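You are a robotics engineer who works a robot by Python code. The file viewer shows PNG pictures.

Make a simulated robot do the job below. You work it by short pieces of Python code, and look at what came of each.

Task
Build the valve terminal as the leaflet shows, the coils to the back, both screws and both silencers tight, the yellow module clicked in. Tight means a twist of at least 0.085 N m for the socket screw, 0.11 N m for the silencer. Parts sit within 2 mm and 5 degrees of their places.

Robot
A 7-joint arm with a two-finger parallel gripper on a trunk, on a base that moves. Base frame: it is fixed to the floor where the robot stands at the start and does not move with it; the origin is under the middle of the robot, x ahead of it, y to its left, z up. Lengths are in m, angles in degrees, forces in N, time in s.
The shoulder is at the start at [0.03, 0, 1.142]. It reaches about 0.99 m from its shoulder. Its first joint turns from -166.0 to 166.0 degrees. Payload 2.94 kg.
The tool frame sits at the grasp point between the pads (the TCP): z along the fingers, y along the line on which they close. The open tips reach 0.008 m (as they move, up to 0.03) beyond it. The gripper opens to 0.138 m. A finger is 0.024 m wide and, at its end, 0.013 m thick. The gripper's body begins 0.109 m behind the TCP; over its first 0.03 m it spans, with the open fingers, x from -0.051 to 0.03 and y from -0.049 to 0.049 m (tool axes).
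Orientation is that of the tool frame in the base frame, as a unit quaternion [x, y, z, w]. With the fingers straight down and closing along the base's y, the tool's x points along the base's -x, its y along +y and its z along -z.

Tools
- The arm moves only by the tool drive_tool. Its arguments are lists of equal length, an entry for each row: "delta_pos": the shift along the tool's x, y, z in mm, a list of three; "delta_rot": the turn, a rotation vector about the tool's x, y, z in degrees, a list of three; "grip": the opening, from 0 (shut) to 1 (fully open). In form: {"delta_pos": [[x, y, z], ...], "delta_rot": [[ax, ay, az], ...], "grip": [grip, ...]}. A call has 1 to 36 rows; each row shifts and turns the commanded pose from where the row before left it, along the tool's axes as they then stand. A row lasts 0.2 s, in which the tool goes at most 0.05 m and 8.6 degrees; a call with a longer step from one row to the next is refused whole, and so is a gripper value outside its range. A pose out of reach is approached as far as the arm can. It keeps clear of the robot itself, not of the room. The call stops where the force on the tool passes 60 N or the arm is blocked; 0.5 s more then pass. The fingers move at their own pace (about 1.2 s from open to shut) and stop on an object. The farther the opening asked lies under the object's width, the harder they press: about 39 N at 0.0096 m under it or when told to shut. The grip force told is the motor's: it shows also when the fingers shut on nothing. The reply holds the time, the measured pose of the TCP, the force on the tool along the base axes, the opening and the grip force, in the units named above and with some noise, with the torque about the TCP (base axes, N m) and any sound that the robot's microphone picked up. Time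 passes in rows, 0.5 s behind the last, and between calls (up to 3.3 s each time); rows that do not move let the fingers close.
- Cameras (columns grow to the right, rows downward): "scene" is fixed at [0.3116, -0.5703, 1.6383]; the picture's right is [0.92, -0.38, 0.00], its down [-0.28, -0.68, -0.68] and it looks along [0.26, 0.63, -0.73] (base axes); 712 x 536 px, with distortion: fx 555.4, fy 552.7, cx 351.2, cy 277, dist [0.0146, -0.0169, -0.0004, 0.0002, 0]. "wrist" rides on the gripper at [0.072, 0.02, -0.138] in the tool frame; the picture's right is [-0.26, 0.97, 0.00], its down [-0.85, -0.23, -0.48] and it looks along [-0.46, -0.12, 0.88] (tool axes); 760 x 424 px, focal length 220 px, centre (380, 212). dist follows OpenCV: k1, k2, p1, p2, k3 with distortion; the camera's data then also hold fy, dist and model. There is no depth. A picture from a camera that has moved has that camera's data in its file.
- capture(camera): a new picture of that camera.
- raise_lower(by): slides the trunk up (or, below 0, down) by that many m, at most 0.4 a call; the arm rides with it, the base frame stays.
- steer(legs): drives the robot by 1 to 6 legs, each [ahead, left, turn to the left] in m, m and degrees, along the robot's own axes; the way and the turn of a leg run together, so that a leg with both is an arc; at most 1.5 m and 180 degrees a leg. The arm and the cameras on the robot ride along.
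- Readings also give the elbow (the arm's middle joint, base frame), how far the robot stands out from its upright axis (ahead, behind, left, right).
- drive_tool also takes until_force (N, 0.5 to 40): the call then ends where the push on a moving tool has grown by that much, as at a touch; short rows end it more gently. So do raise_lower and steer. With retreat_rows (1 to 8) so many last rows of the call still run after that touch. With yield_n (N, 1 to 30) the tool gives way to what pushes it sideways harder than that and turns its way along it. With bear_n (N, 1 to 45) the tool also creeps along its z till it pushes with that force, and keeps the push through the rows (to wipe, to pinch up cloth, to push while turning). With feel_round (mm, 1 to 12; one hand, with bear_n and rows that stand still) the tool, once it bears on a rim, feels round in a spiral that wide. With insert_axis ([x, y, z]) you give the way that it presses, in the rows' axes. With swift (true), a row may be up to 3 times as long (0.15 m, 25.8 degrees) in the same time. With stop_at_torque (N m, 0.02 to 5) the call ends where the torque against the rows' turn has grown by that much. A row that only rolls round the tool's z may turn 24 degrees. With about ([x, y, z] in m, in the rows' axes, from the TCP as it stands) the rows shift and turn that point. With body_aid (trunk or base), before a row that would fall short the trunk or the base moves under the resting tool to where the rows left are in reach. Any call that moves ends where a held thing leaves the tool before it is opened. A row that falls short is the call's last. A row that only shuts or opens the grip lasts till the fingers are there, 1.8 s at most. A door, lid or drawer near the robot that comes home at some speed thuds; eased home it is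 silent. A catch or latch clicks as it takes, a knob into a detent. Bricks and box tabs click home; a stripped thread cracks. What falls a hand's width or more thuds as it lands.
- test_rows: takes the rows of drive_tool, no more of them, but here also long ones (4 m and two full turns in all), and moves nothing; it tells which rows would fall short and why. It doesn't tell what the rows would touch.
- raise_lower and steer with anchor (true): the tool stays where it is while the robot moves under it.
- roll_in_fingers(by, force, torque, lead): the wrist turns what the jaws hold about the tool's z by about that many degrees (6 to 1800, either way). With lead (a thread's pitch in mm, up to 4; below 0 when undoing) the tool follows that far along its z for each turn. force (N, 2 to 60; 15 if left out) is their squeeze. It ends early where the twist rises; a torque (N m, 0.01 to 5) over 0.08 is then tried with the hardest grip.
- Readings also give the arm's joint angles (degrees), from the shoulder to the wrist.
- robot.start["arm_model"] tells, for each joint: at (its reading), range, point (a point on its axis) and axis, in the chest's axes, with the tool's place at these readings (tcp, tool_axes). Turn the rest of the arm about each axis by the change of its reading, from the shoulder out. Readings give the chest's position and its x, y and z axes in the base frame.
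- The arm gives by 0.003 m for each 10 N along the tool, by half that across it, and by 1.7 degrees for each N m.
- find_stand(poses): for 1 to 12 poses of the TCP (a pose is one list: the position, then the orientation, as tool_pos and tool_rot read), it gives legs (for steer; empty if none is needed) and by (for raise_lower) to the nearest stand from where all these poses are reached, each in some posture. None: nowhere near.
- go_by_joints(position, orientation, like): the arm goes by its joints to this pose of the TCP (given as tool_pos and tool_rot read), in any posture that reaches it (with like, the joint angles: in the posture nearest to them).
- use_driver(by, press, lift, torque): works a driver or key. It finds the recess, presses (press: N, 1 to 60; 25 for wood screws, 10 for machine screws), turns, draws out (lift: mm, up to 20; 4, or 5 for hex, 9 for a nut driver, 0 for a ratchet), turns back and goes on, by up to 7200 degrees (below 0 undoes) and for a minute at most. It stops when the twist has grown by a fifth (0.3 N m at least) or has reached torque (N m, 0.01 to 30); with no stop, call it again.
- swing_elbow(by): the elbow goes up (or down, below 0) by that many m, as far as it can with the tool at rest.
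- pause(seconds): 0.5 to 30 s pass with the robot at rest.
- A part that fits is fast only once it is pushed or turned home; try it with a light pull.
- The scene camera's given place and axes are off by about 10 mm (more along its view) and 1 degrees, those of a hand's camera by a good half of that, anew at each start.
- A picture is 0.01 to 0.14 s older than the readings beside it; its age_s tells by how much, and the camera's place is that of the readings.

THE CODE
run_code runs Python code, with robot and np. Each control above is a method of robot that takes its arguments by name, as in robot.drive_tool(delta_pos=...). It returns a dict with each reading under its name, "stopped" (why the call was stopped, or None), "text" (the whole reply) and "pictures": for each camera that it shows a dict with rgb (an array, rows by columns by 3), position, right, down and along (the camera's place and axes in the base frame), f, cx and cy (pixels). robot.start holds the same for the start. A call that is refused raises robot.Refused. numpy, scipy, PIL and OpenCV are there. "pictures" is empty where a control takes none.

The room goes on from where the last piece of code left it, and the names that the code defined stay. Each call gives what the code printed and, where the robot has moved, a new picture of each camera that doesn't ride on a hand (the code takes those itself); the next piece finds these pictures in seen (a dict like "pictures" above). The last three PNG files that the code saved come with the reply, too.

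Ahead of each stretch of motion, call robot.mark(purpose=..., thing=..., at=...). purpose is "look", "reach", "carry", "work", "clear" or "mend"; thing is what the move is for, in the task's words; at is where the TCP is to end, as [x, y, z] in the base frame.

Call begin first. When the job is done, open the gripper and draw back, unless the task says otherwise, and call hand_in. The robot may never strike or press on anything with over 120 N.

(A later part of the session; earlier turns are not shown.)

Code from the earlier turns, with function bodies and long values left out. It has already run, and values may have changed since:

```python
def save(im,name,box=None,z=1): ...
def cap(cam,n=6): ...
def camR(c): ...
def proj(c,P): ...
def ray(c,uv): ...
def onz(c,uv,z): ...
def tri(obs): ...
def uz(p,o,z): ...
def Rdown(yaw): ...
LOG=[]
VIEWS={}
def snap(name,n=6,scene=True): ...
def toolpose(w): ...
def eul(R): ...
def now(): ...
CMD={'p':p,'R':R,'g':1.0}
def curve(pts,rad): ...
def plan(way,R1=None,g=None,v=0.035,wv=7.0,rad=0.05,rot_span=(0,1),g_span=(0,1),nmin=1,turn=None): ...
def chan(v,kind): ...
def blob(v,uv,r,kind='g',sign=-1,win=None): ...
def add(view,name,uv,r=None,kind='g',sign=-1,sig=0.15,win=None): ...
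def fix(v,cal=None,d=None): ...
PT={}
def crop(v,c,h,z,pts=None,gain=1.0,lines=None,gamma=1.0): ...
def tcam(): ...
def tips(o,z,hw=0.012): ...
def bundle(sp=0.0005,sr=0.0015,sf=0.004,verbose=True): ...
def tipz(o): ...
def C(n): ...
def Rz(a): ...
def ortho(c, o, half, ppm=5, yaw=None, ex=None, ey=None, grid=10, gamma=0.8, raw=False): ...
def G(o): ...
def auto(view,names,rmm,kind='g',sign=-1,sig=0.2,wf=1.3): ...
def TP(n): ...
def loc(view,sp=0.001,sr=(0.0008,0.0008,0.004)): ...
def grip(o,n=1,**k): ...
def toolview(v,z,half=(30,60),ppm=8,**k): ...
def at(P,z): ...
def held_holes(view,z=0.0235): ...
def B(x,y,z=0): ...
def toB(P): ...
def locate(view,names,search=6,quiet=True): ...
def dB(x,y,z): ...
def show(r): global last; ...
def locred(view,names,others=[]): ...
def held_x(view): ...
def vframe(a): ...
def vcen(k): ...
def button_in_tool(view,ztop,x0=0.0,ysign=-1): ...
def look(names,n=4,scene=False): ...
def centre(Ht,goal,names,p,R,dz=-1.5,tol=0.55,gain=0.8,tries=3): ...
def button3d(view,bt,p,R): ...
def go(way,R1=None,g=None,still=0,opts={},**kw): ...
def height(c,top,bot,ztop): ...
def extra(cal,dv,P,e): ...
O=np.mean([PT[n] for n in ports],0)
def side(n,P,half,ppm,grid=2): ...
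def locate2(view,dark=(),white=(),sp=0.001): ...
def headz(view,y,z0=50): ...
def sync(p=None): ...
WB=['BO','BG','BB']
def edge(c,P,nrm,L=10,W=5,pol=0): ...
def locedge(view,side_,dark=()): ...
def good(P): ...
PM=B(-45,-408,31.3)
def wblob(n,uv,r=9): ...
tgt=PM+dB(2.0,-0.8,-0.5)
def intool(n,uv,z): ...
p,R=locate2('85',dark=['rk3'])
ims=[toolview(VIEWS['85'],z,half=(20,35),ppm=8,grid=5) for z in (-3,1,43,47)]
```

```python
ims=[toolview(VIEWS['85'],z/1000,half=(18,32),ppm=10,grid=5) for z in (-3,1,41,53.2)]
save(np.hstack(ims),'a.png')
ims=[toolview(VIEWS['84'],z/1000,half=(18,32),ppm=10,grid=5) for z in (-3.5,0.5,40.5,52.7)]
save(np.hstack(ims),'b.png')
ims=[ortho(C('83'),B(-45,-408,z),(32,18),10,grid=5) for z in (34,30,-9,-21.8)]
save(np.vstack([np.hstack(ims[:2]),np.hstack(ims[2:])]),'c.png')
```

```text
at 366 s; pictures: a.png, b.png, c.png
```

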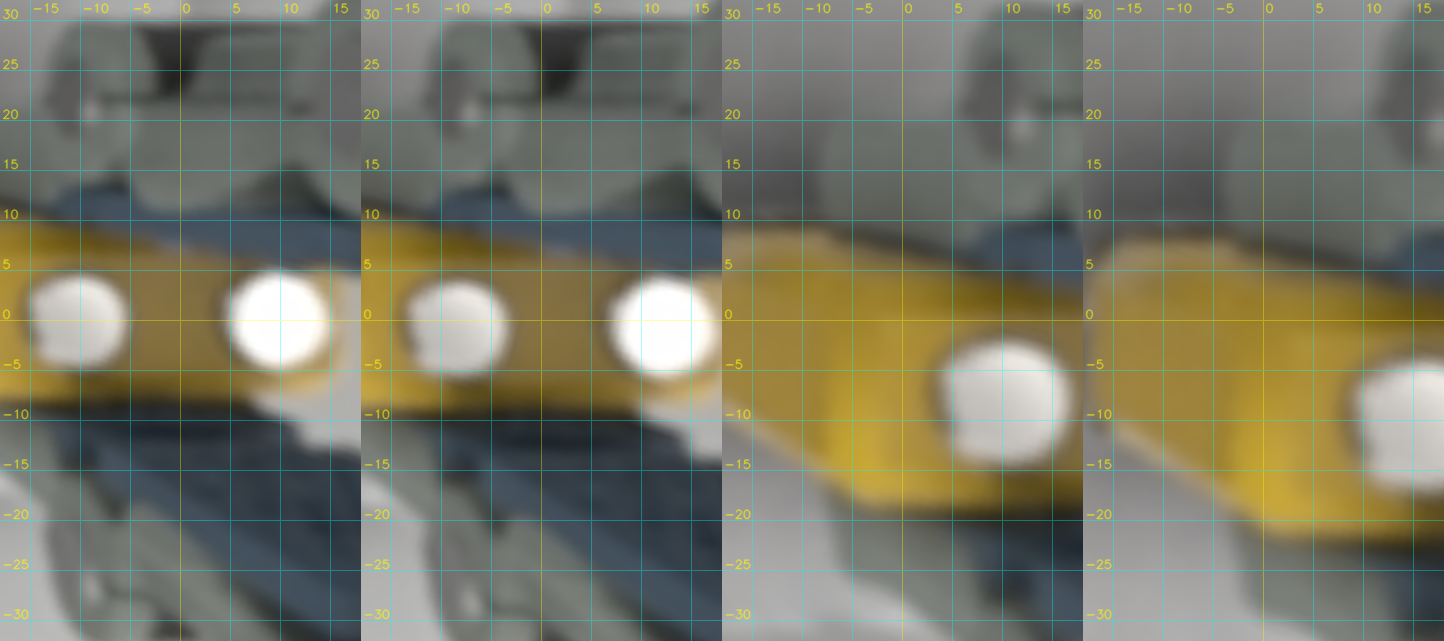

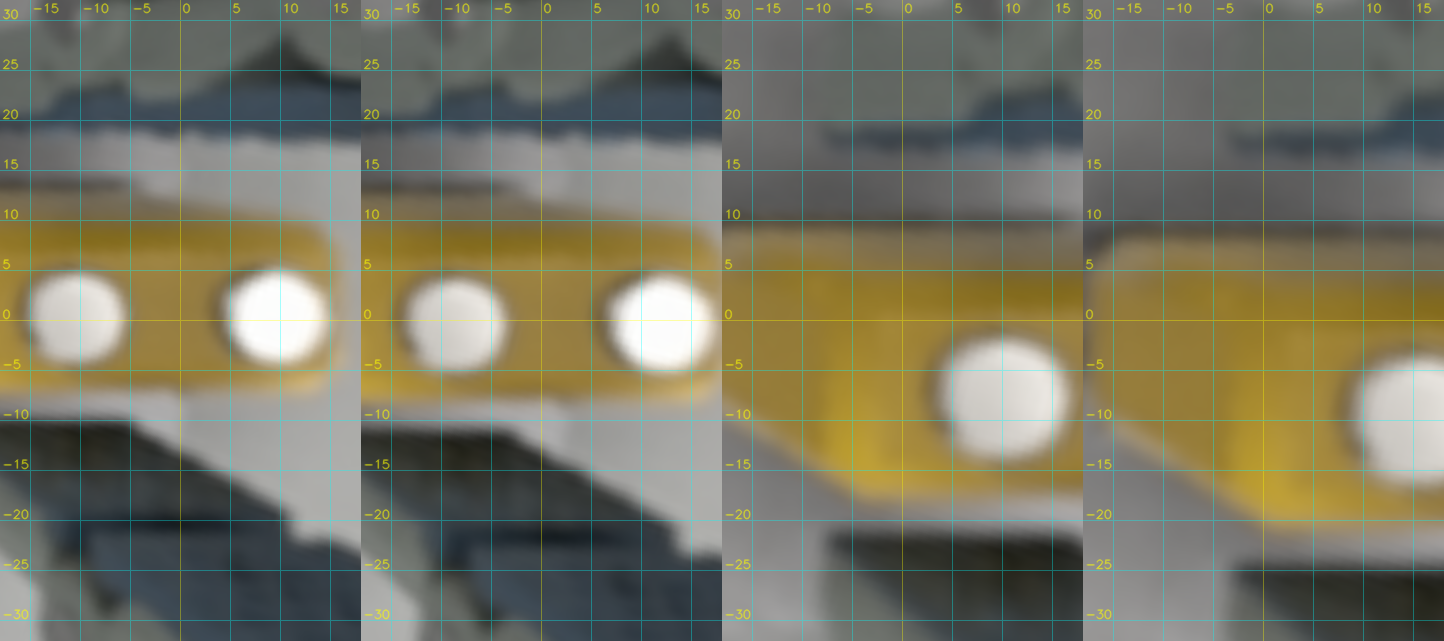

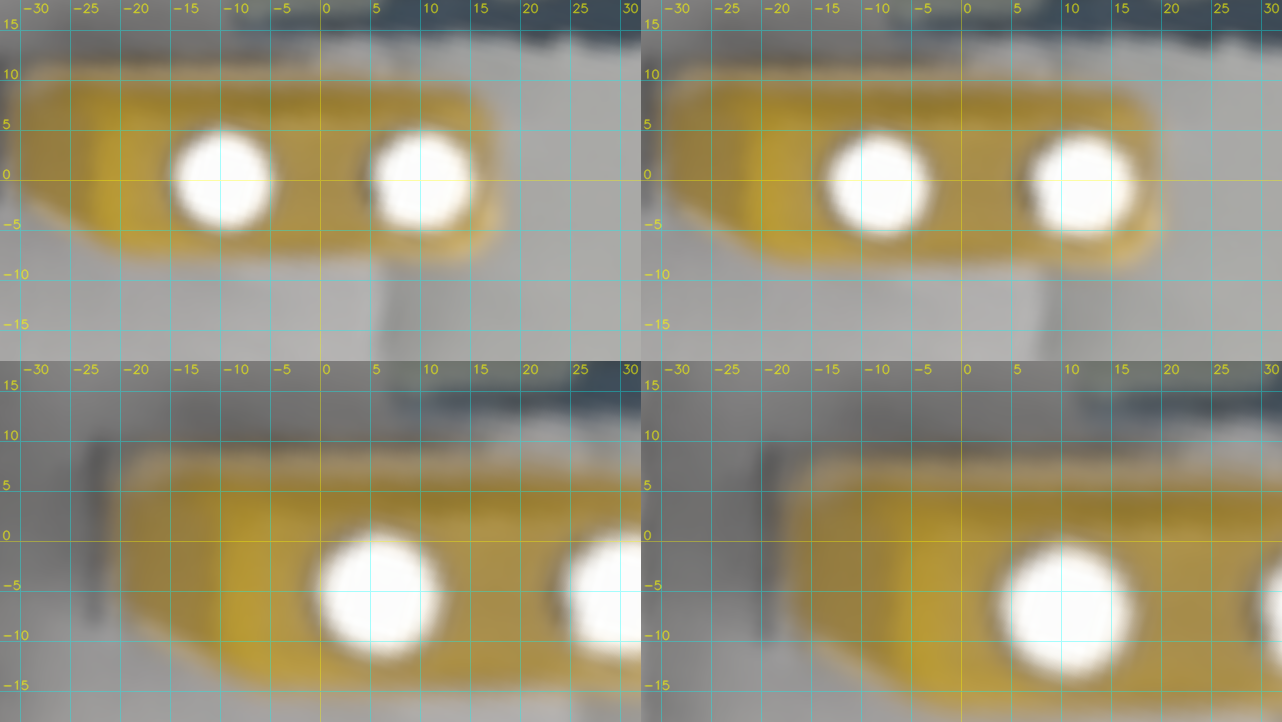

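```python
PS=B(83,0,53.2)
robot.mark(purpose='carry',thing='yellow module',at=[float(x) for x in PS])
p0=CMD['p'].copy()
tgt=B(83,0,70)+np.array([0.0025,0.0003,-0.0003])
go([at(p0,0.965),at(tgt,0.982),tgt],rad=0.04,v=0.03)
snap('86',6)
p,R=TP('86'); print(toB(p),eul(R))
save(VIEWS['86']['rgb'],'a.png',None,2)
ims=[toolview(VIEWS[n],-0.0026,half=(32,18),ppm=10,grid=5) for n in ('85','86')]
save(np.hstack(ims),'b.png')
```

```text
t 371.4 pos [0.6808, 0.072, 0.9179] yaw,ty,tx [-79.86  -0.09  -0.07] F [0.7, 0.8, -0.7] M [0.0, 0.02, -0.02] open 0.0181 gf 31.3 j7 75.1
  rows 24 cmd [682.2  72.5 918.4]
[85.0826  1.356  69.5322] [-79.9917   0.008   -0.1534]
at 371 s; pictures: scene, a.png, b.png
```

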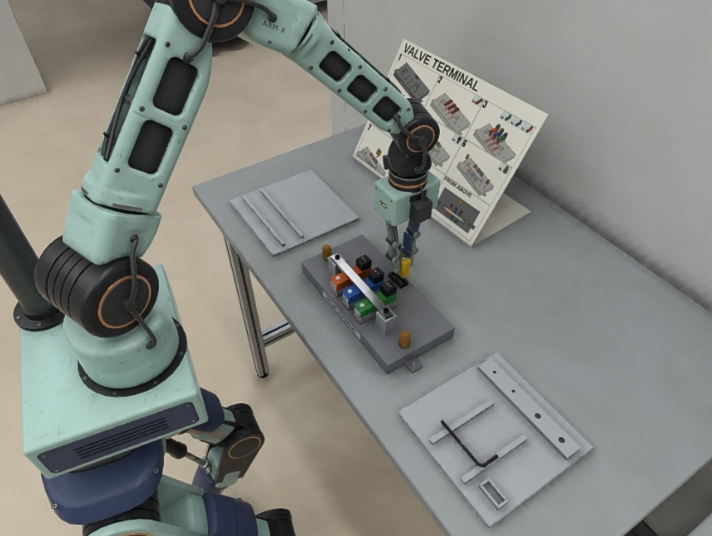

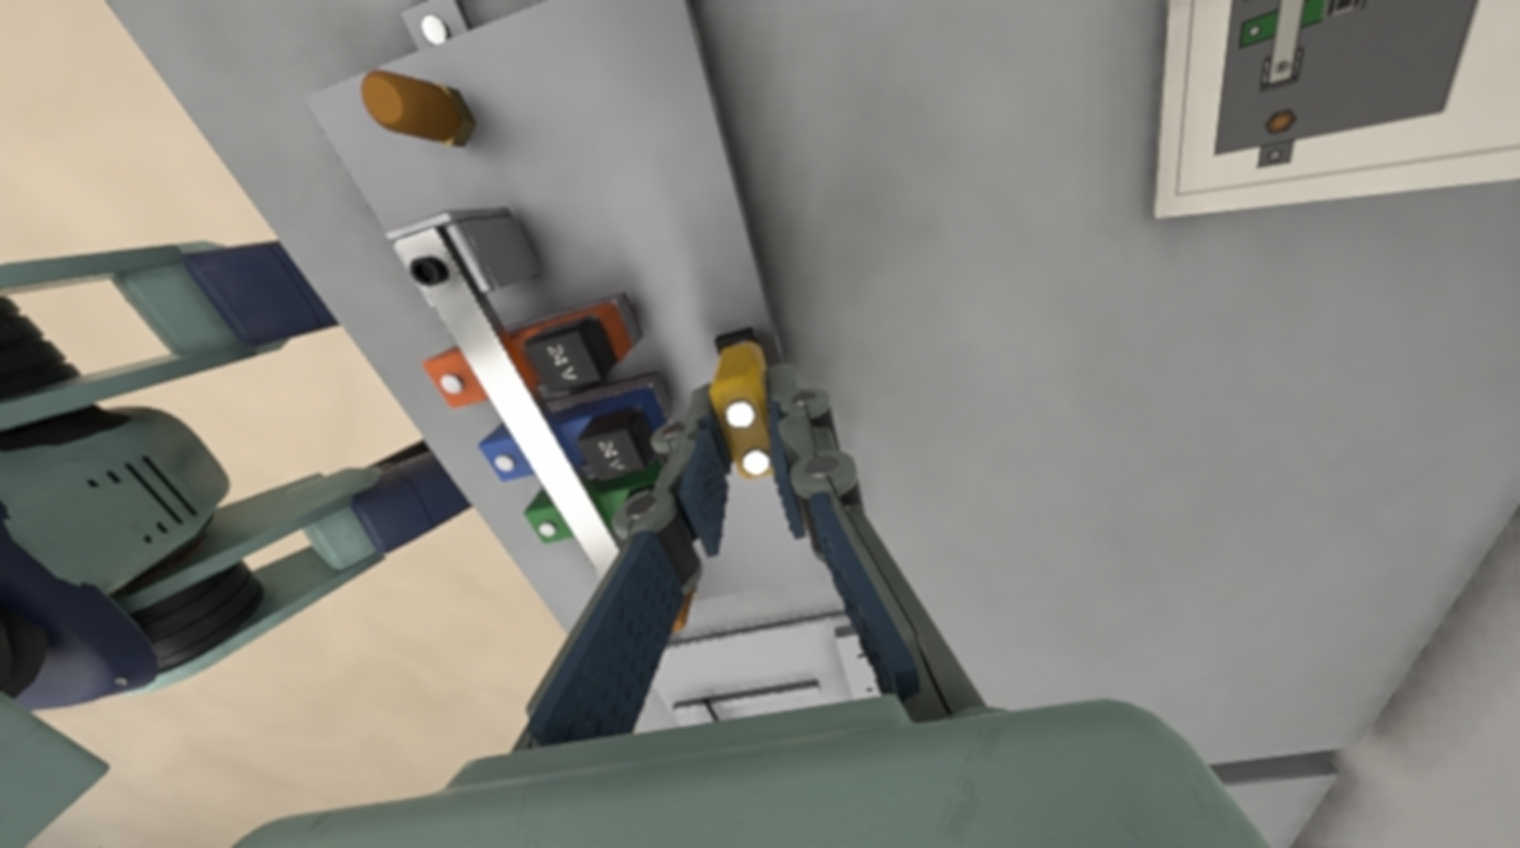

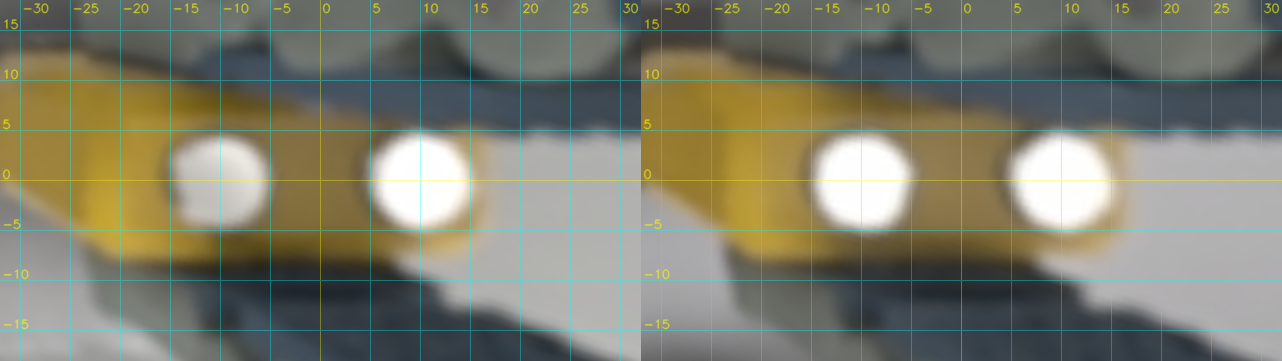

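```python
p,R=locate2('86',dark=['scL'],white=WB); print(toB(p),eul(R))
print('plug',toB(p+R.apply([0,0,0.0532])))
ims=[ortho(C('86'),B(83,15,z),(15,20),16,grid=5,gamma=0.6) for z in (6,0)]
save(np.hstack(ims),'a.png')
save(crop(VIEWS['s86'],(400,272),30,14),'b.png')
```

```text
used ['BO', 'BG', 'BB']
loc 86 [ 0.39 -0.86 -0.1   0.12 -0.03  1.74] rms 0.14 true [682.03  73.03 918.09] [-79.89   0.01  -0.15] true-cmd [-0.16  0.54 -0.28]
[85.4501  0.4158 69.4216] [-79.8923   0.0061  -0.1466]
plug [85.4207  0.2828 16.2218]
at 371 s; pictures: a.png, b.png
```

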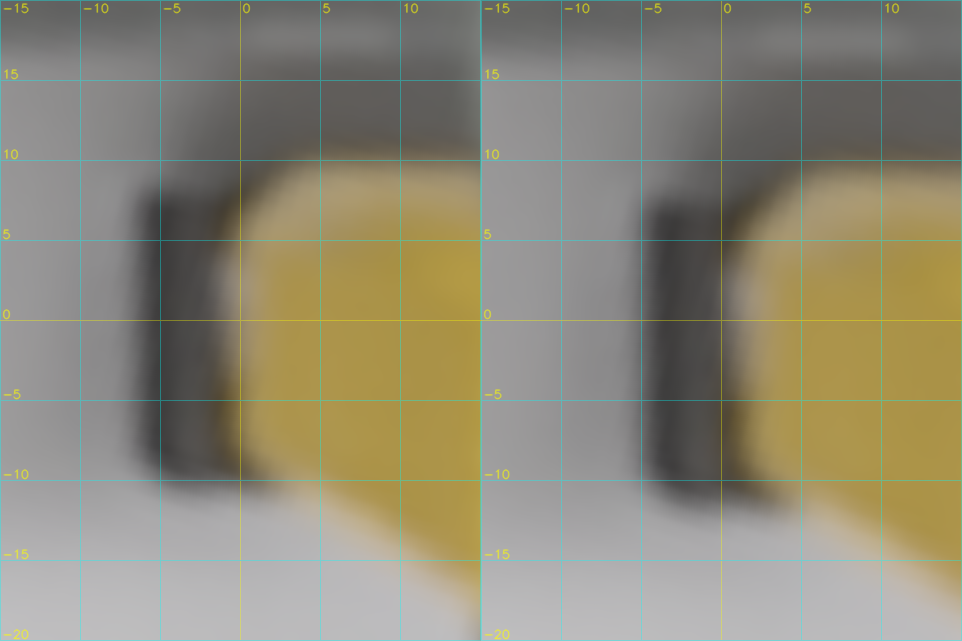

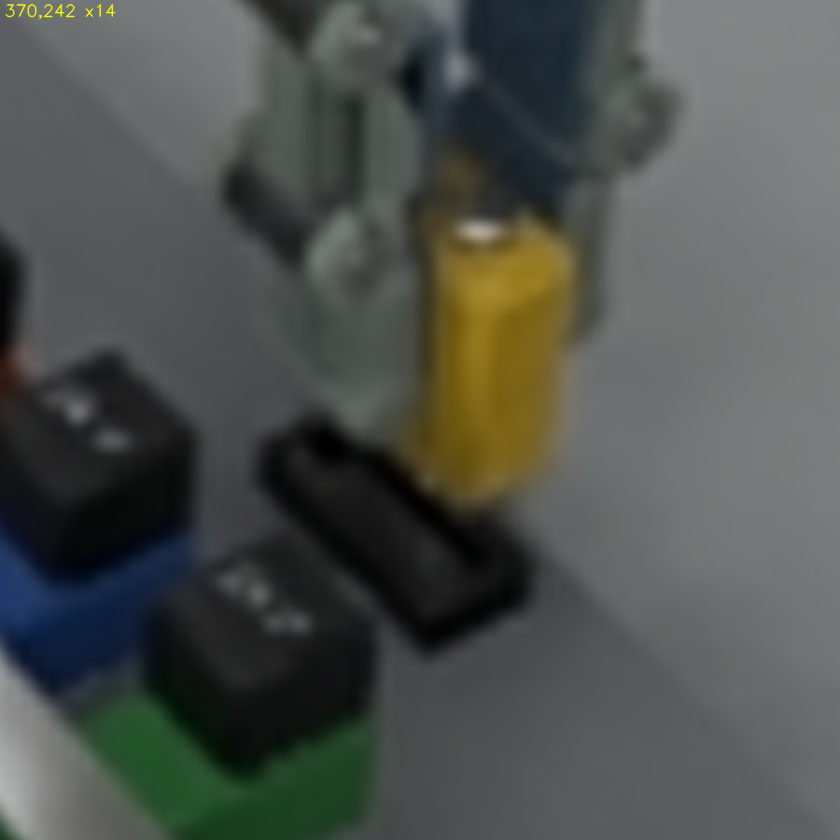

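```python
go([CMD['p']+dB(-3.3,-0.6,-8.5)],v=0.005,opts=dict(until_force=4))
snap('87',6,scene=False)
p,R=locate2('87',dark=[],white=WB); print(toB(p),eul(R))
print('plug',toB(p+R.apply([0,0,0.0532])))
ims=[ortho(C('87'),B(83,15,z),(15,20),16,grid=5,gamma=1.0) for z in (6,0)]
save(np.hstack(ims),'a.png')
```

```text
t 372.3 pos [0.6781, 0.0706, 0.9099] yaw,ty,tx [-79.93  -0.09  -0.07] F [0.0, 0.1, 0.2] M [0.01, 0.0, -0.01] open 0.0181 gf 31.1 j7 74.6
  rows 2 cmd [679.1  71.3 909.9]
used ['BO', 'BG', 'BB']
loc 87 [-0.41 -0.52  0.29  0.19  0.13  1.25] rms 0.15 true [678.45  71.34 910.73] [-79.95  -0.07  -0.12] true-cmd [-0.6   0.02  0.87]
[81.6254 -0.6206 62.0668] [-79.9474  -0.0718  -0.1195]
plug [81.6715 -0.7415  8.8669]
at 372 s; pictures: scene, a.png
```

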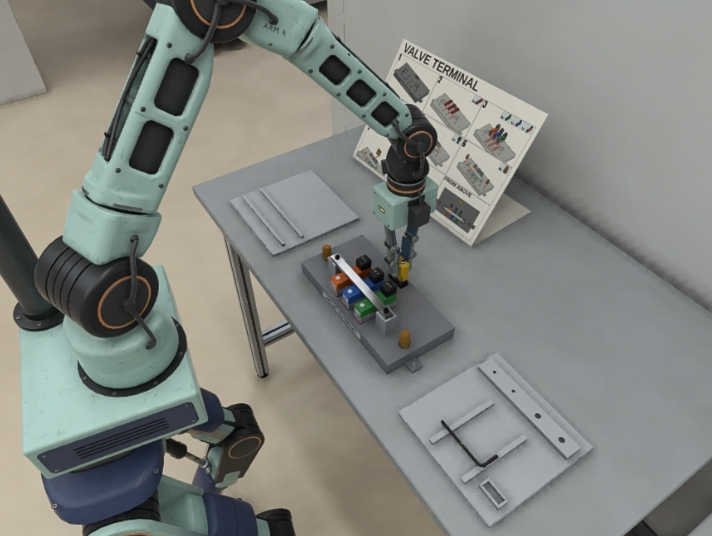

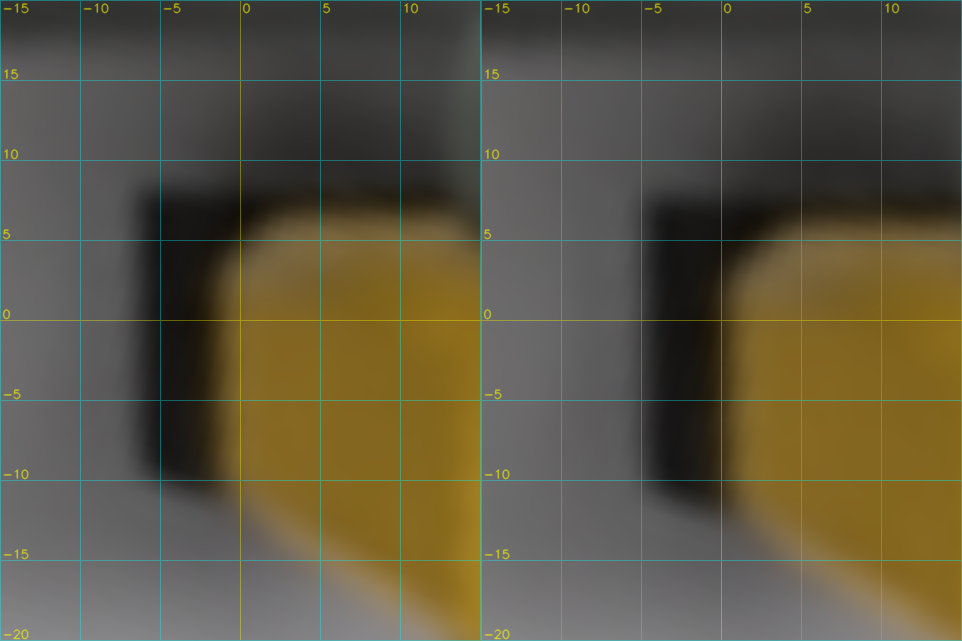

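```python
p0=CMD['p'].copy()
go([p0+dB(0.5,0.4,-2),p0+dB(0.5,0.4,-11)],v=0.002,rad=0.001,opts=dict(until_force=4))
snap('88',6,scene=True)
p,R=locate2('88',dark=[],white=WB); print(toB(p),eul(R))
print('plug',toB(p+R.apply([0,0,0.0532])))
ims=[ortho(C('88'),B(83,15,z),(15,20),16,grid=5,gamma=1.0) for z in (6,0)]
save(np.hstack(ims),'a.png')
save(crop(VIEWS['s88'],(400,272),30,14,gamma=0.7),'b.png')
```

```text
t 373.9 pos [0.677, 0.071, 0.9059] yaw,ty,tx [-79.93  -0.09  -0.07] F [-0.6, 0.2, 0.6] M [0.0, 0.01, -0.03] open 0.0181 gf 31.1 j7 74.5
   > stopped in row 5: the force on the tool changed by as much as was asked; the commanded pose now lies on the row's line, as far along as the tool got
  rows 8 cmd [679.5  71.8 906.6]
used ['BO', 'BG', 'BB']
loc 88 [ 0.09 -0.37  0.15  0.22  0.05  2.  ] rms 0.1 true [678.53  71.81 906.6 ] [-79.85   0.08  -0.19] true-cmd [-0.94  0.    0.02]
[81.7849 -0.1758 57.9353] [-79.8481   0.0752  -0.1895]
plug [81.6853 -0.3367  4.7356]
at 374 s; pictures: scene, a.png, b.png
```

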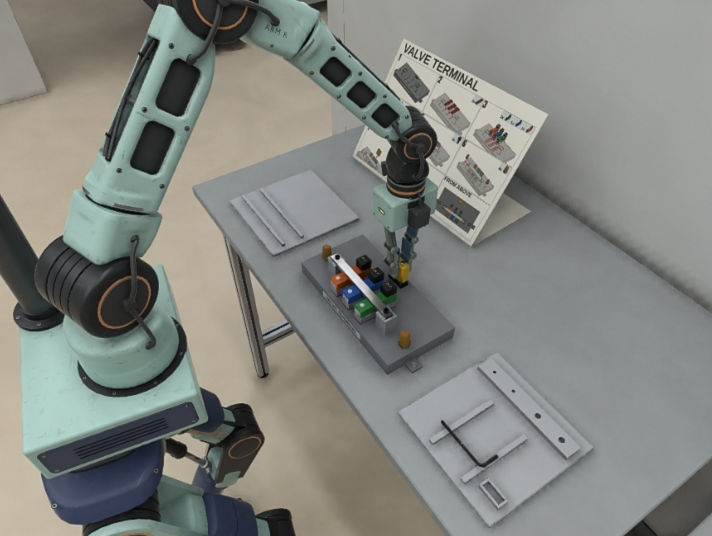

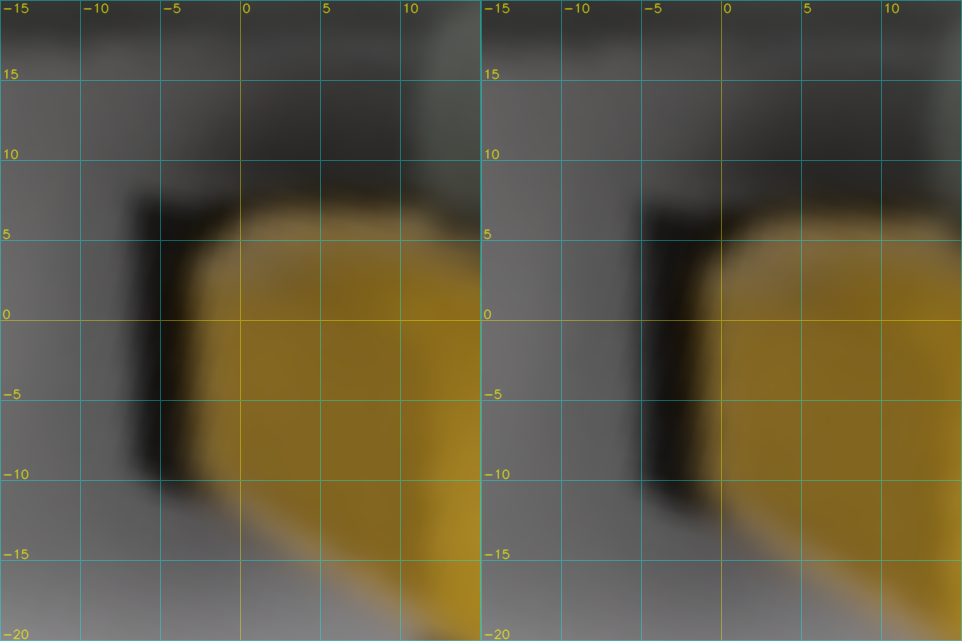

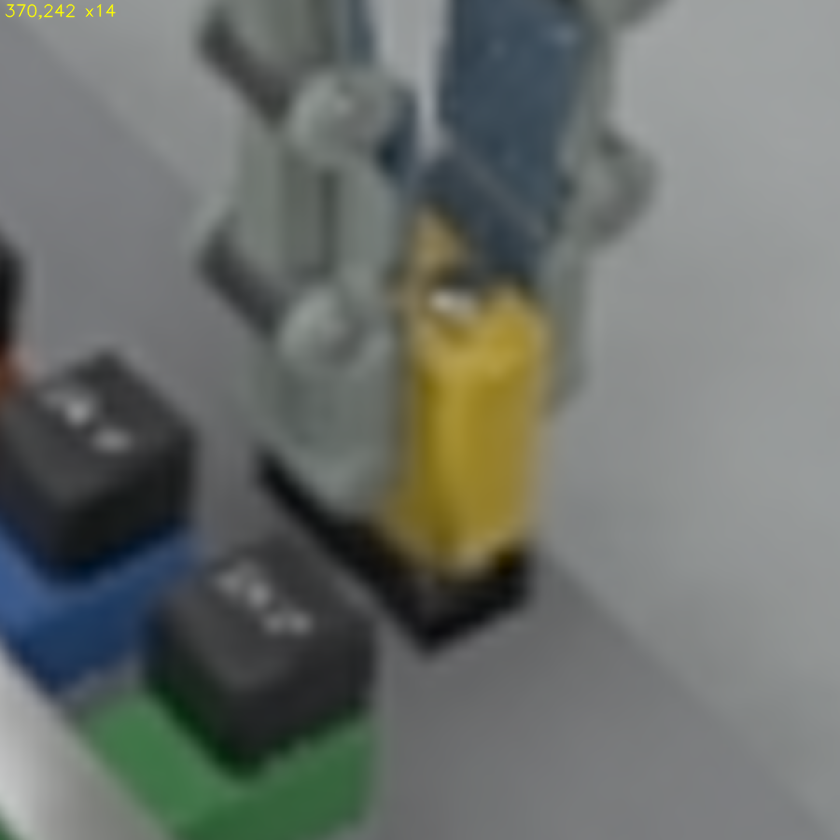

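```python
robot.mark(purpose='work',thing='yellow module',at=[float(x) for x in B(82,0,53.2)])
p0=CMD['p'].copy()
go([p0+dB(0.2,0,-14)],v=0.002,opts=dict(until_force=22))
print(last['text'] if isinstance(last,dict) else last)
snap('89',6,scene=True)
p,R=locate2('89',dark=[],white=WB); print(toB(p),eul(R))
print('plug',toB(p+R.apply([0,0,0.0532])))
ims=[ortho(C('89'),B(83,15,z),(15,20),16,grid=5,gamma=1.0) for z in (6,0)]
save(np.hstack(ims),'a.png')
save(crop(VIEWS['s89'],(400,272),30,14,gamma=0.7),'b.png')
ims=[toolview(VIEWS[n],-0.0026,half=(32,18),ppm=10,grid=5) for n in ('86','89')]
save(np.hstack(ims),'c.png')
```

```text
t 375.9 pos [0.6775, 0.0713, 0.9005] yaw,ty,tx [-79.93  -0.16   0.01] F [-1.6, -0.4, 18.9] M [-0.07, 0.11, 0.01] open 0.0181 gf 30.9 j7 74.2
   > heard: snap
  rows 9 cmd [679.7  71.8 892.6]
clock: 375.9
tool_pos: [0.6775, 0.0713, 0.9005]
tool_rot: [0.642, 0.766, 0.001, 0.001]
wrist_force: [-1.6, -0.4, 18.9]
moment: [-0.07, 0.11, 0.01]
opening: 0.0181
gripper_force: 30.9
joint angles: [-29.2, 37.2, -23.6, 105.1, 21.0, 42.0, 74.2]
elbow: [0.422, 0.0843, 1.41]
joints allow a turn about the tool's z of: [130.0, -310.0]
trunk travel left (down, up): [-0.362, 0.091]
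robot x, y, heading: [0.1746, -0.0185, -0.0]
stands out: [0.557, 0.283, 0.283, 0.283]
chest position: [0.1706, -0.0209, 1.1429]
chest axes: [[1.0, 0.0019, 0.0017], [-0.0019, 1.0, 0.0003], [-0.0017, -0.0003, 1.0]]
heard: snap
used ['BO', 'BG', 'BB']
loc 89 [-0.14 -0.27  0.23  0.3   0.1   2.05] rms 0.14 true [678.43  72.58 900.69] [-79.86  -0.03  -0.12] true-cmd [-1.24  0.74  8.1 ]
[81.8241  0.6001 52.0192] [-79.8552  -0.0267  -0.12  ]
plug [81.829   0.4861 -1.1807]
at 376 s; pictures: scene, a.png, b.png, c.png
```

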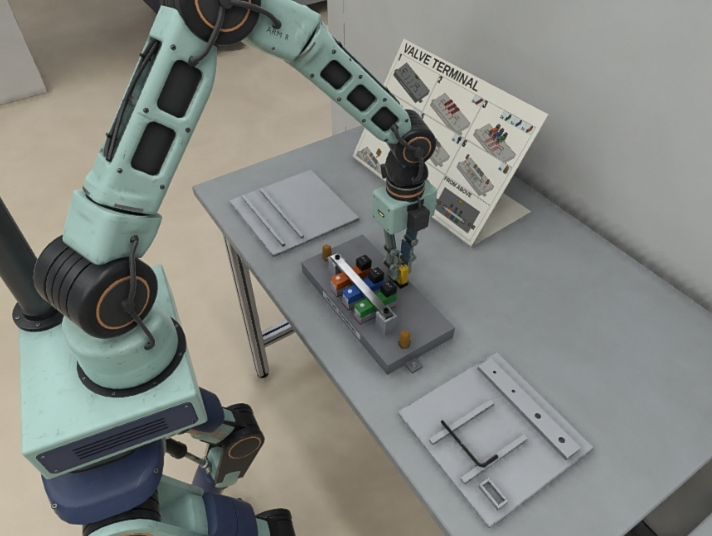

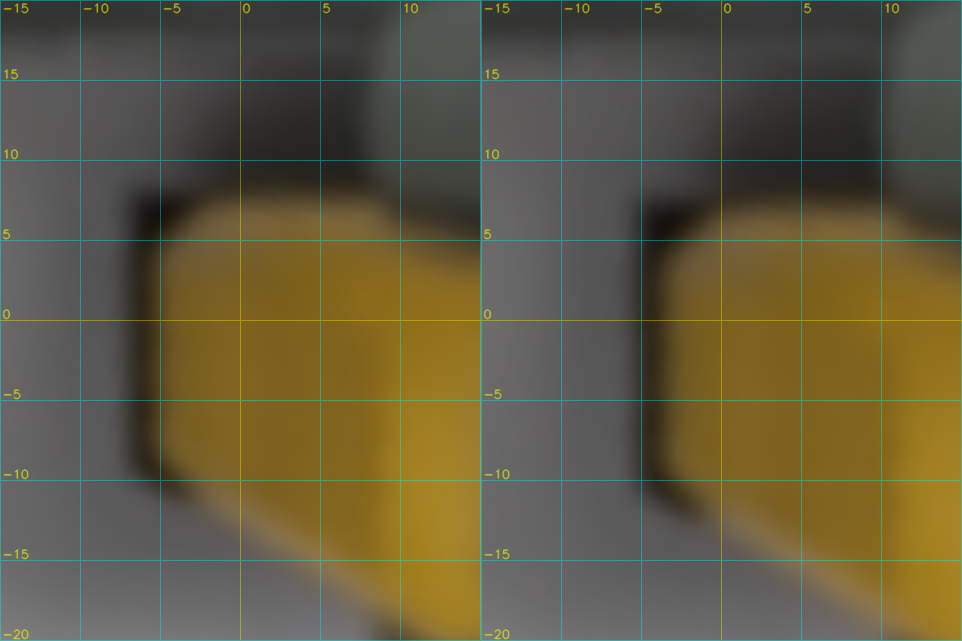

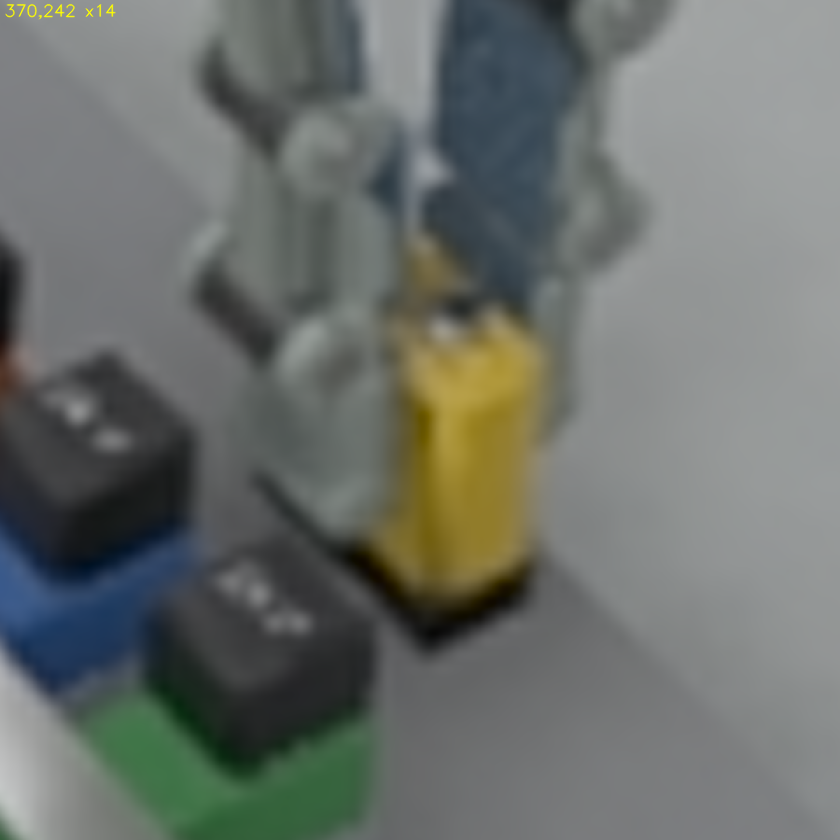

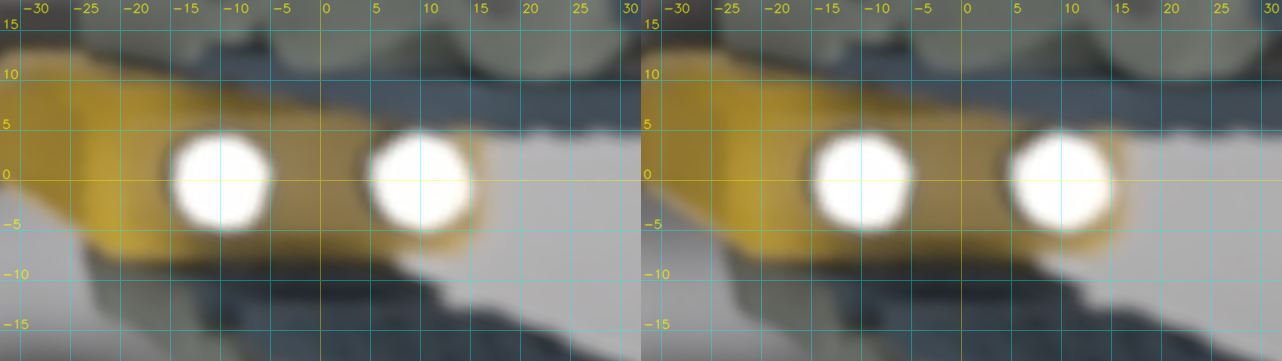

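```python
robot.mark(purpose='work',thing='yellow module (light pull check)',at=[float(x) for x in B(82,0,53.2)])
go([CMD['p']+dB(-0.5,0,10.2)],v=0.003,still=3)
snap('90',6,scene=False)
p,R=locate2('90',dark=[],white=WB); print(toB(p),eul(R))
print('plug',toB(p+R.apply([0,0,0.0532])))
```

```text
t 377.6 pos [0.6775, 0.0713, 0.9006] yaw,ty,tx [-79.93  -0.09  -0.07] F [0.6, -0.3, -6.5] M [-0.01, -0.01, -0.01] open 0.0181 gf 31.4 j7 74.3
   > mean force: [1.07, -0.92, -5.63]
  rows 8 cmd [679.2  71.8 902.8]
used ['BO', 'BG', 'BB']
loc 90 [-0.04 -0.3   0.25  0.29  0.09  1.87] rms 0.15 true [678.57  72.56 900.76] [-79.87   0.07  -0.16] true-cmd [-0.61  0.81 -2.02]
[81.9549  0.5582 52.0942] [-79.8701   0.0745  -0.156 ]
plug [81.8614  0.4278 -1.1056]
at 378 s; pictures: scene
```

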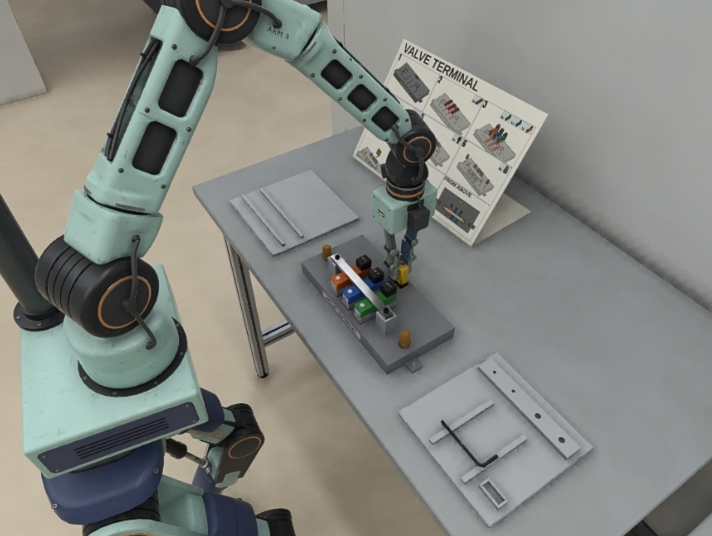

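```python
p0=CMD['p'].copy()
end=at(B(45,0,0),1.05)
robot.mark(purpose='clear',thing='yellow module',at=[float(x) for x in end])
grip(0.030)
go([at(p0,0.985),end],g=G(0.06),g_span=(0.45,1),rad=0.03,v=0.03)
snap('91',8,scene=True)
p,R=locate2('91',dark=[],white=WB); print(toB(p),eul(R))
save(VIEWS['91']['rgb'],'a.png',(200,0,520,320),4)
save(VIEWS['s91']['rgb'],'b.png',(290,220,470,385),7)
save(VIEWS['s91']['rgb'],'c.png',(345,30,555,250),6)
```

```text
t 378.8 pos [0.6777, 0.0714, 0.9007] yaw,ty,tx [-79.93  -0.09  -0.07] F [0.2, -0.2, -0.1] M [0.0, 0.0, 0.02] open 0.03 gf 0.1 j7 74.3
   > mean force: [0.11, 0.06, -0.43]
t 380.6 pos [0.6414, 0.066, 1.0486] yaw,ty,tx [-80.18  -0.32   0.03] F [-0.2, 0.0, -0.5] M [-0.02, -0.02, -0.02] open 0.0595 gf 0.1 j7 82.2
  rows 7 cmd [ 642.3   65.5 1050. ]
used ['BO', 'BB']
loc 91 [-0.01 -0.98  0.45 -0.24  0.03  0.42] rms 0.04 true [ 643.28   66.68 1049.88] [-80.03  -0.21  -0.04] true-cmd [ 0.99  1.15 -0.12]
[ 46.1789   0.9582 201.213 ] [-80.0274  -0.2105  -0.0436]
at 381 s; pictures: scene, a.png, b.png, c.png
```

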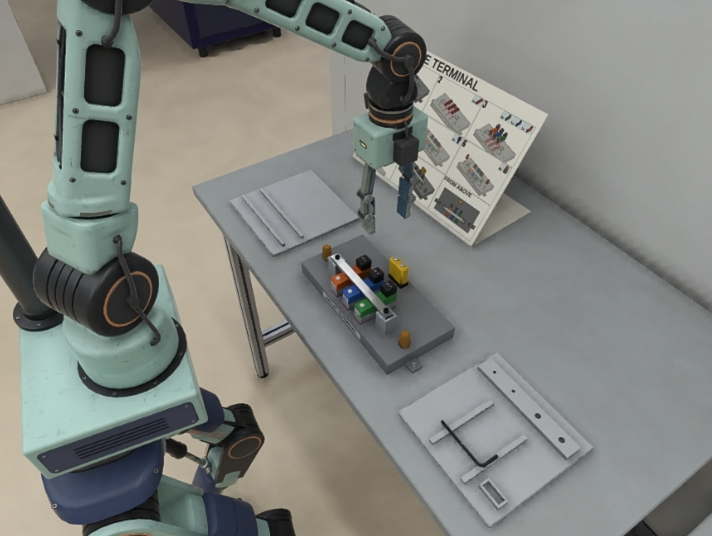

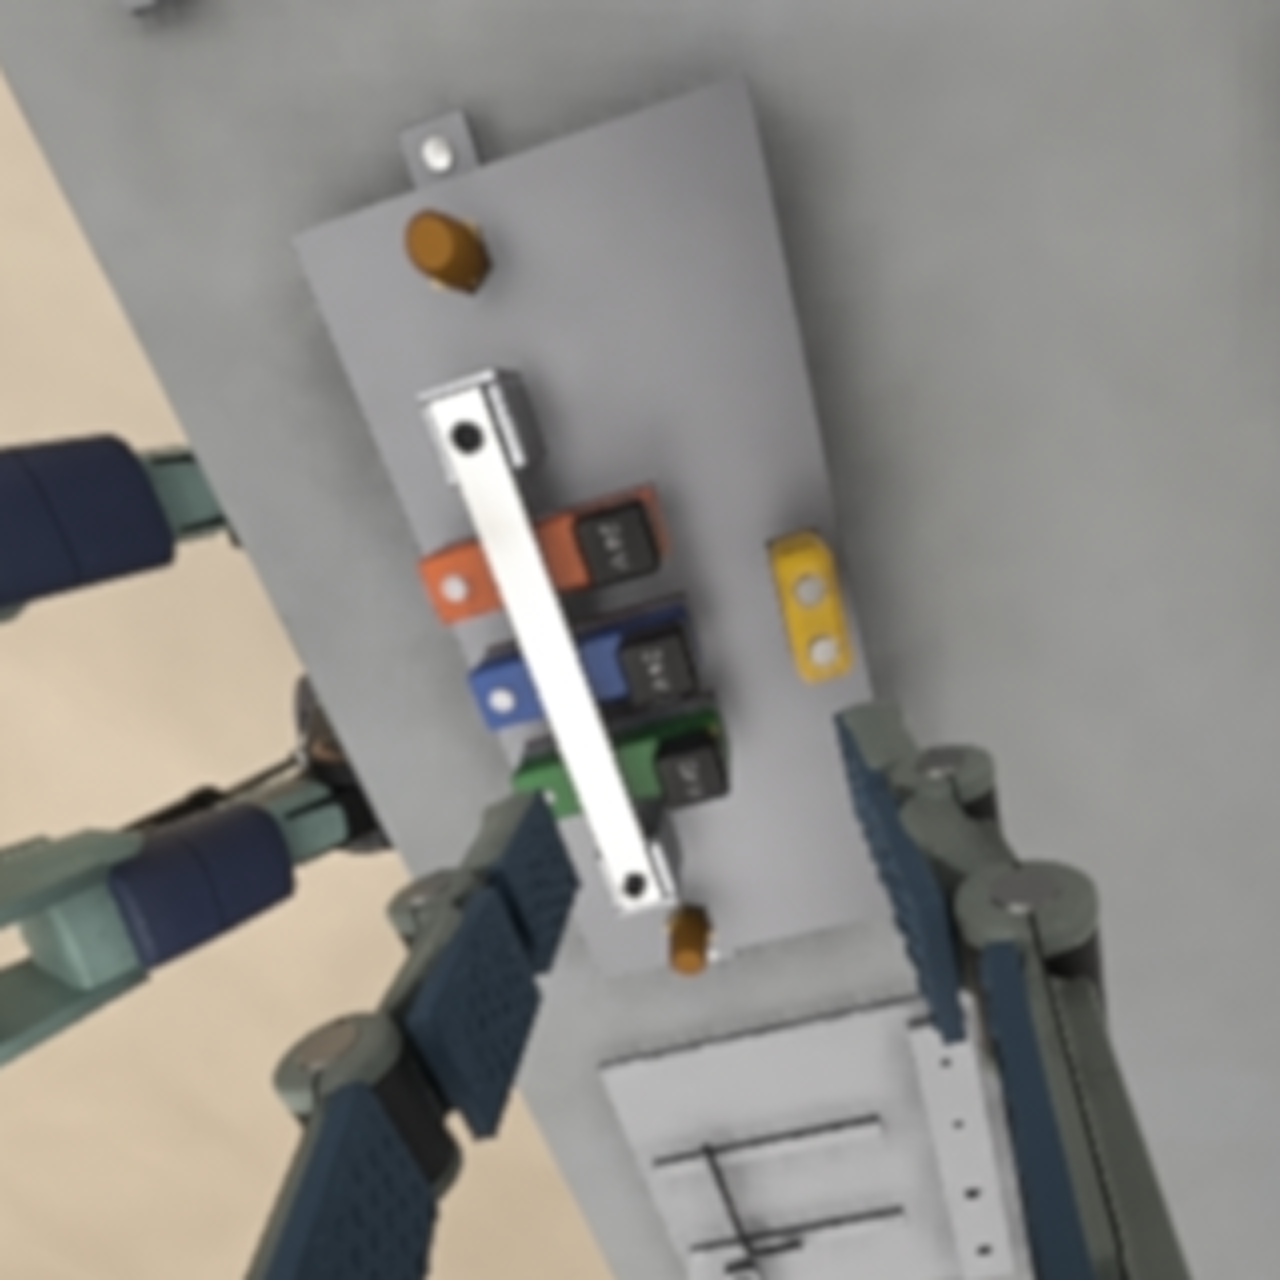

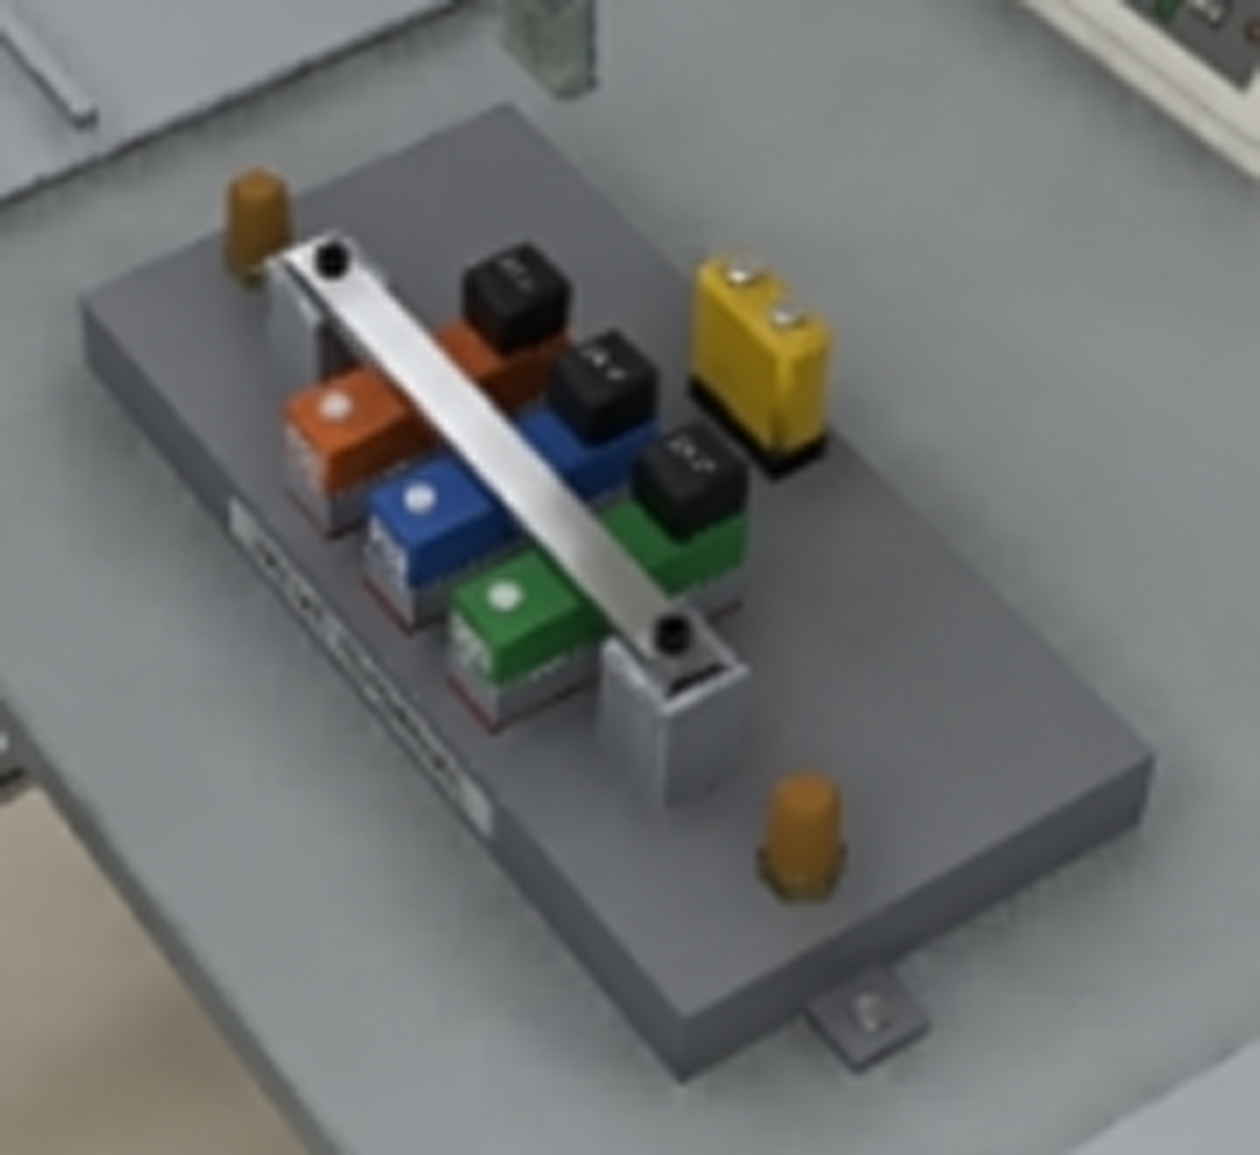

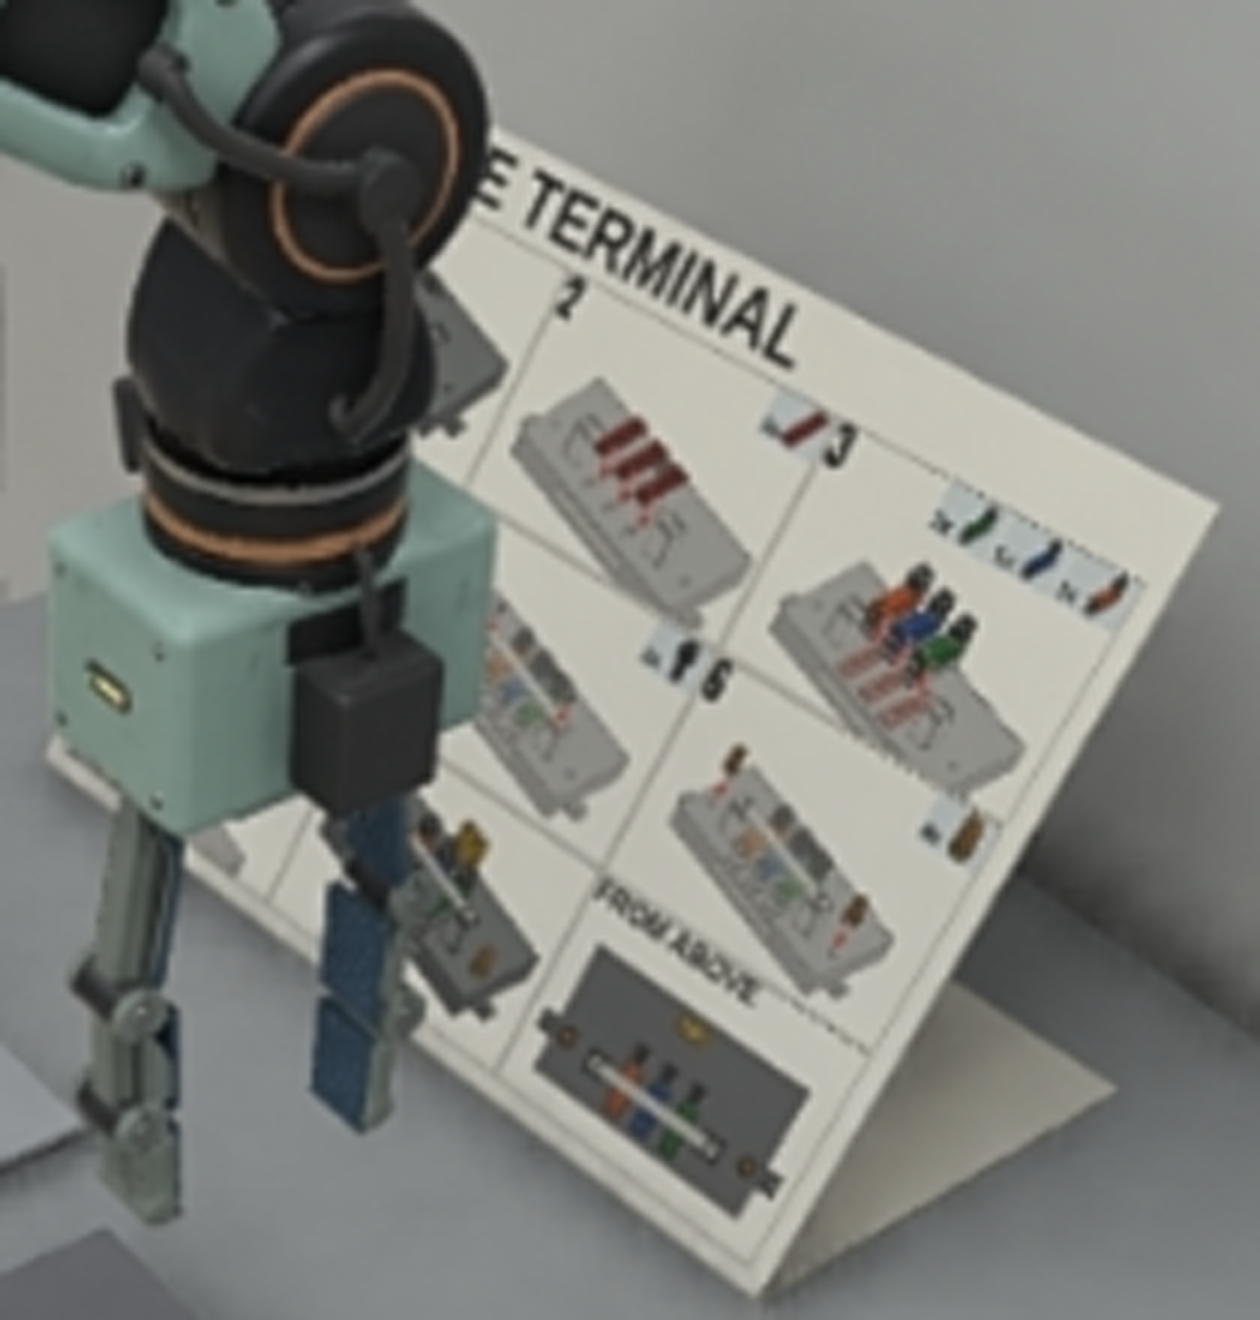

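```python
ims=[side('86',PT['sL']+np.array([0,0,0.0]),(15,50),8,5),side('s91',PT['sL'],(15,50),8,5),side('s91',PT['sR'],(15,50),8,5),side('91',PT['sR'],(15,50),8,5)]
save(np.hstack(ims),'a.png')
ims=[ortho(C(n),B(-6.1,y,48),(14,14),10,grid=5) for n,y in (('86',80),('91',80),('s91',80),('91',-80),('s91',-80))]
save(np.hstack(ims),'b.png')
save(np.hstack([robot.start['pictures']['scene']['rgb'],VIEWS['s91']['rgb']]),'c.png')
for L in LOG:
    t=L.get('text','') if isinstance(L,dict) else str(L)
    for line in t.split('\n'):
        if 'heard' in line: print(L.get('clock') if isinstance(L,dict) else '',line)
```

```text
375.9 heard: snap
at 381 s; pictures: a.png, b.png, c.png
```

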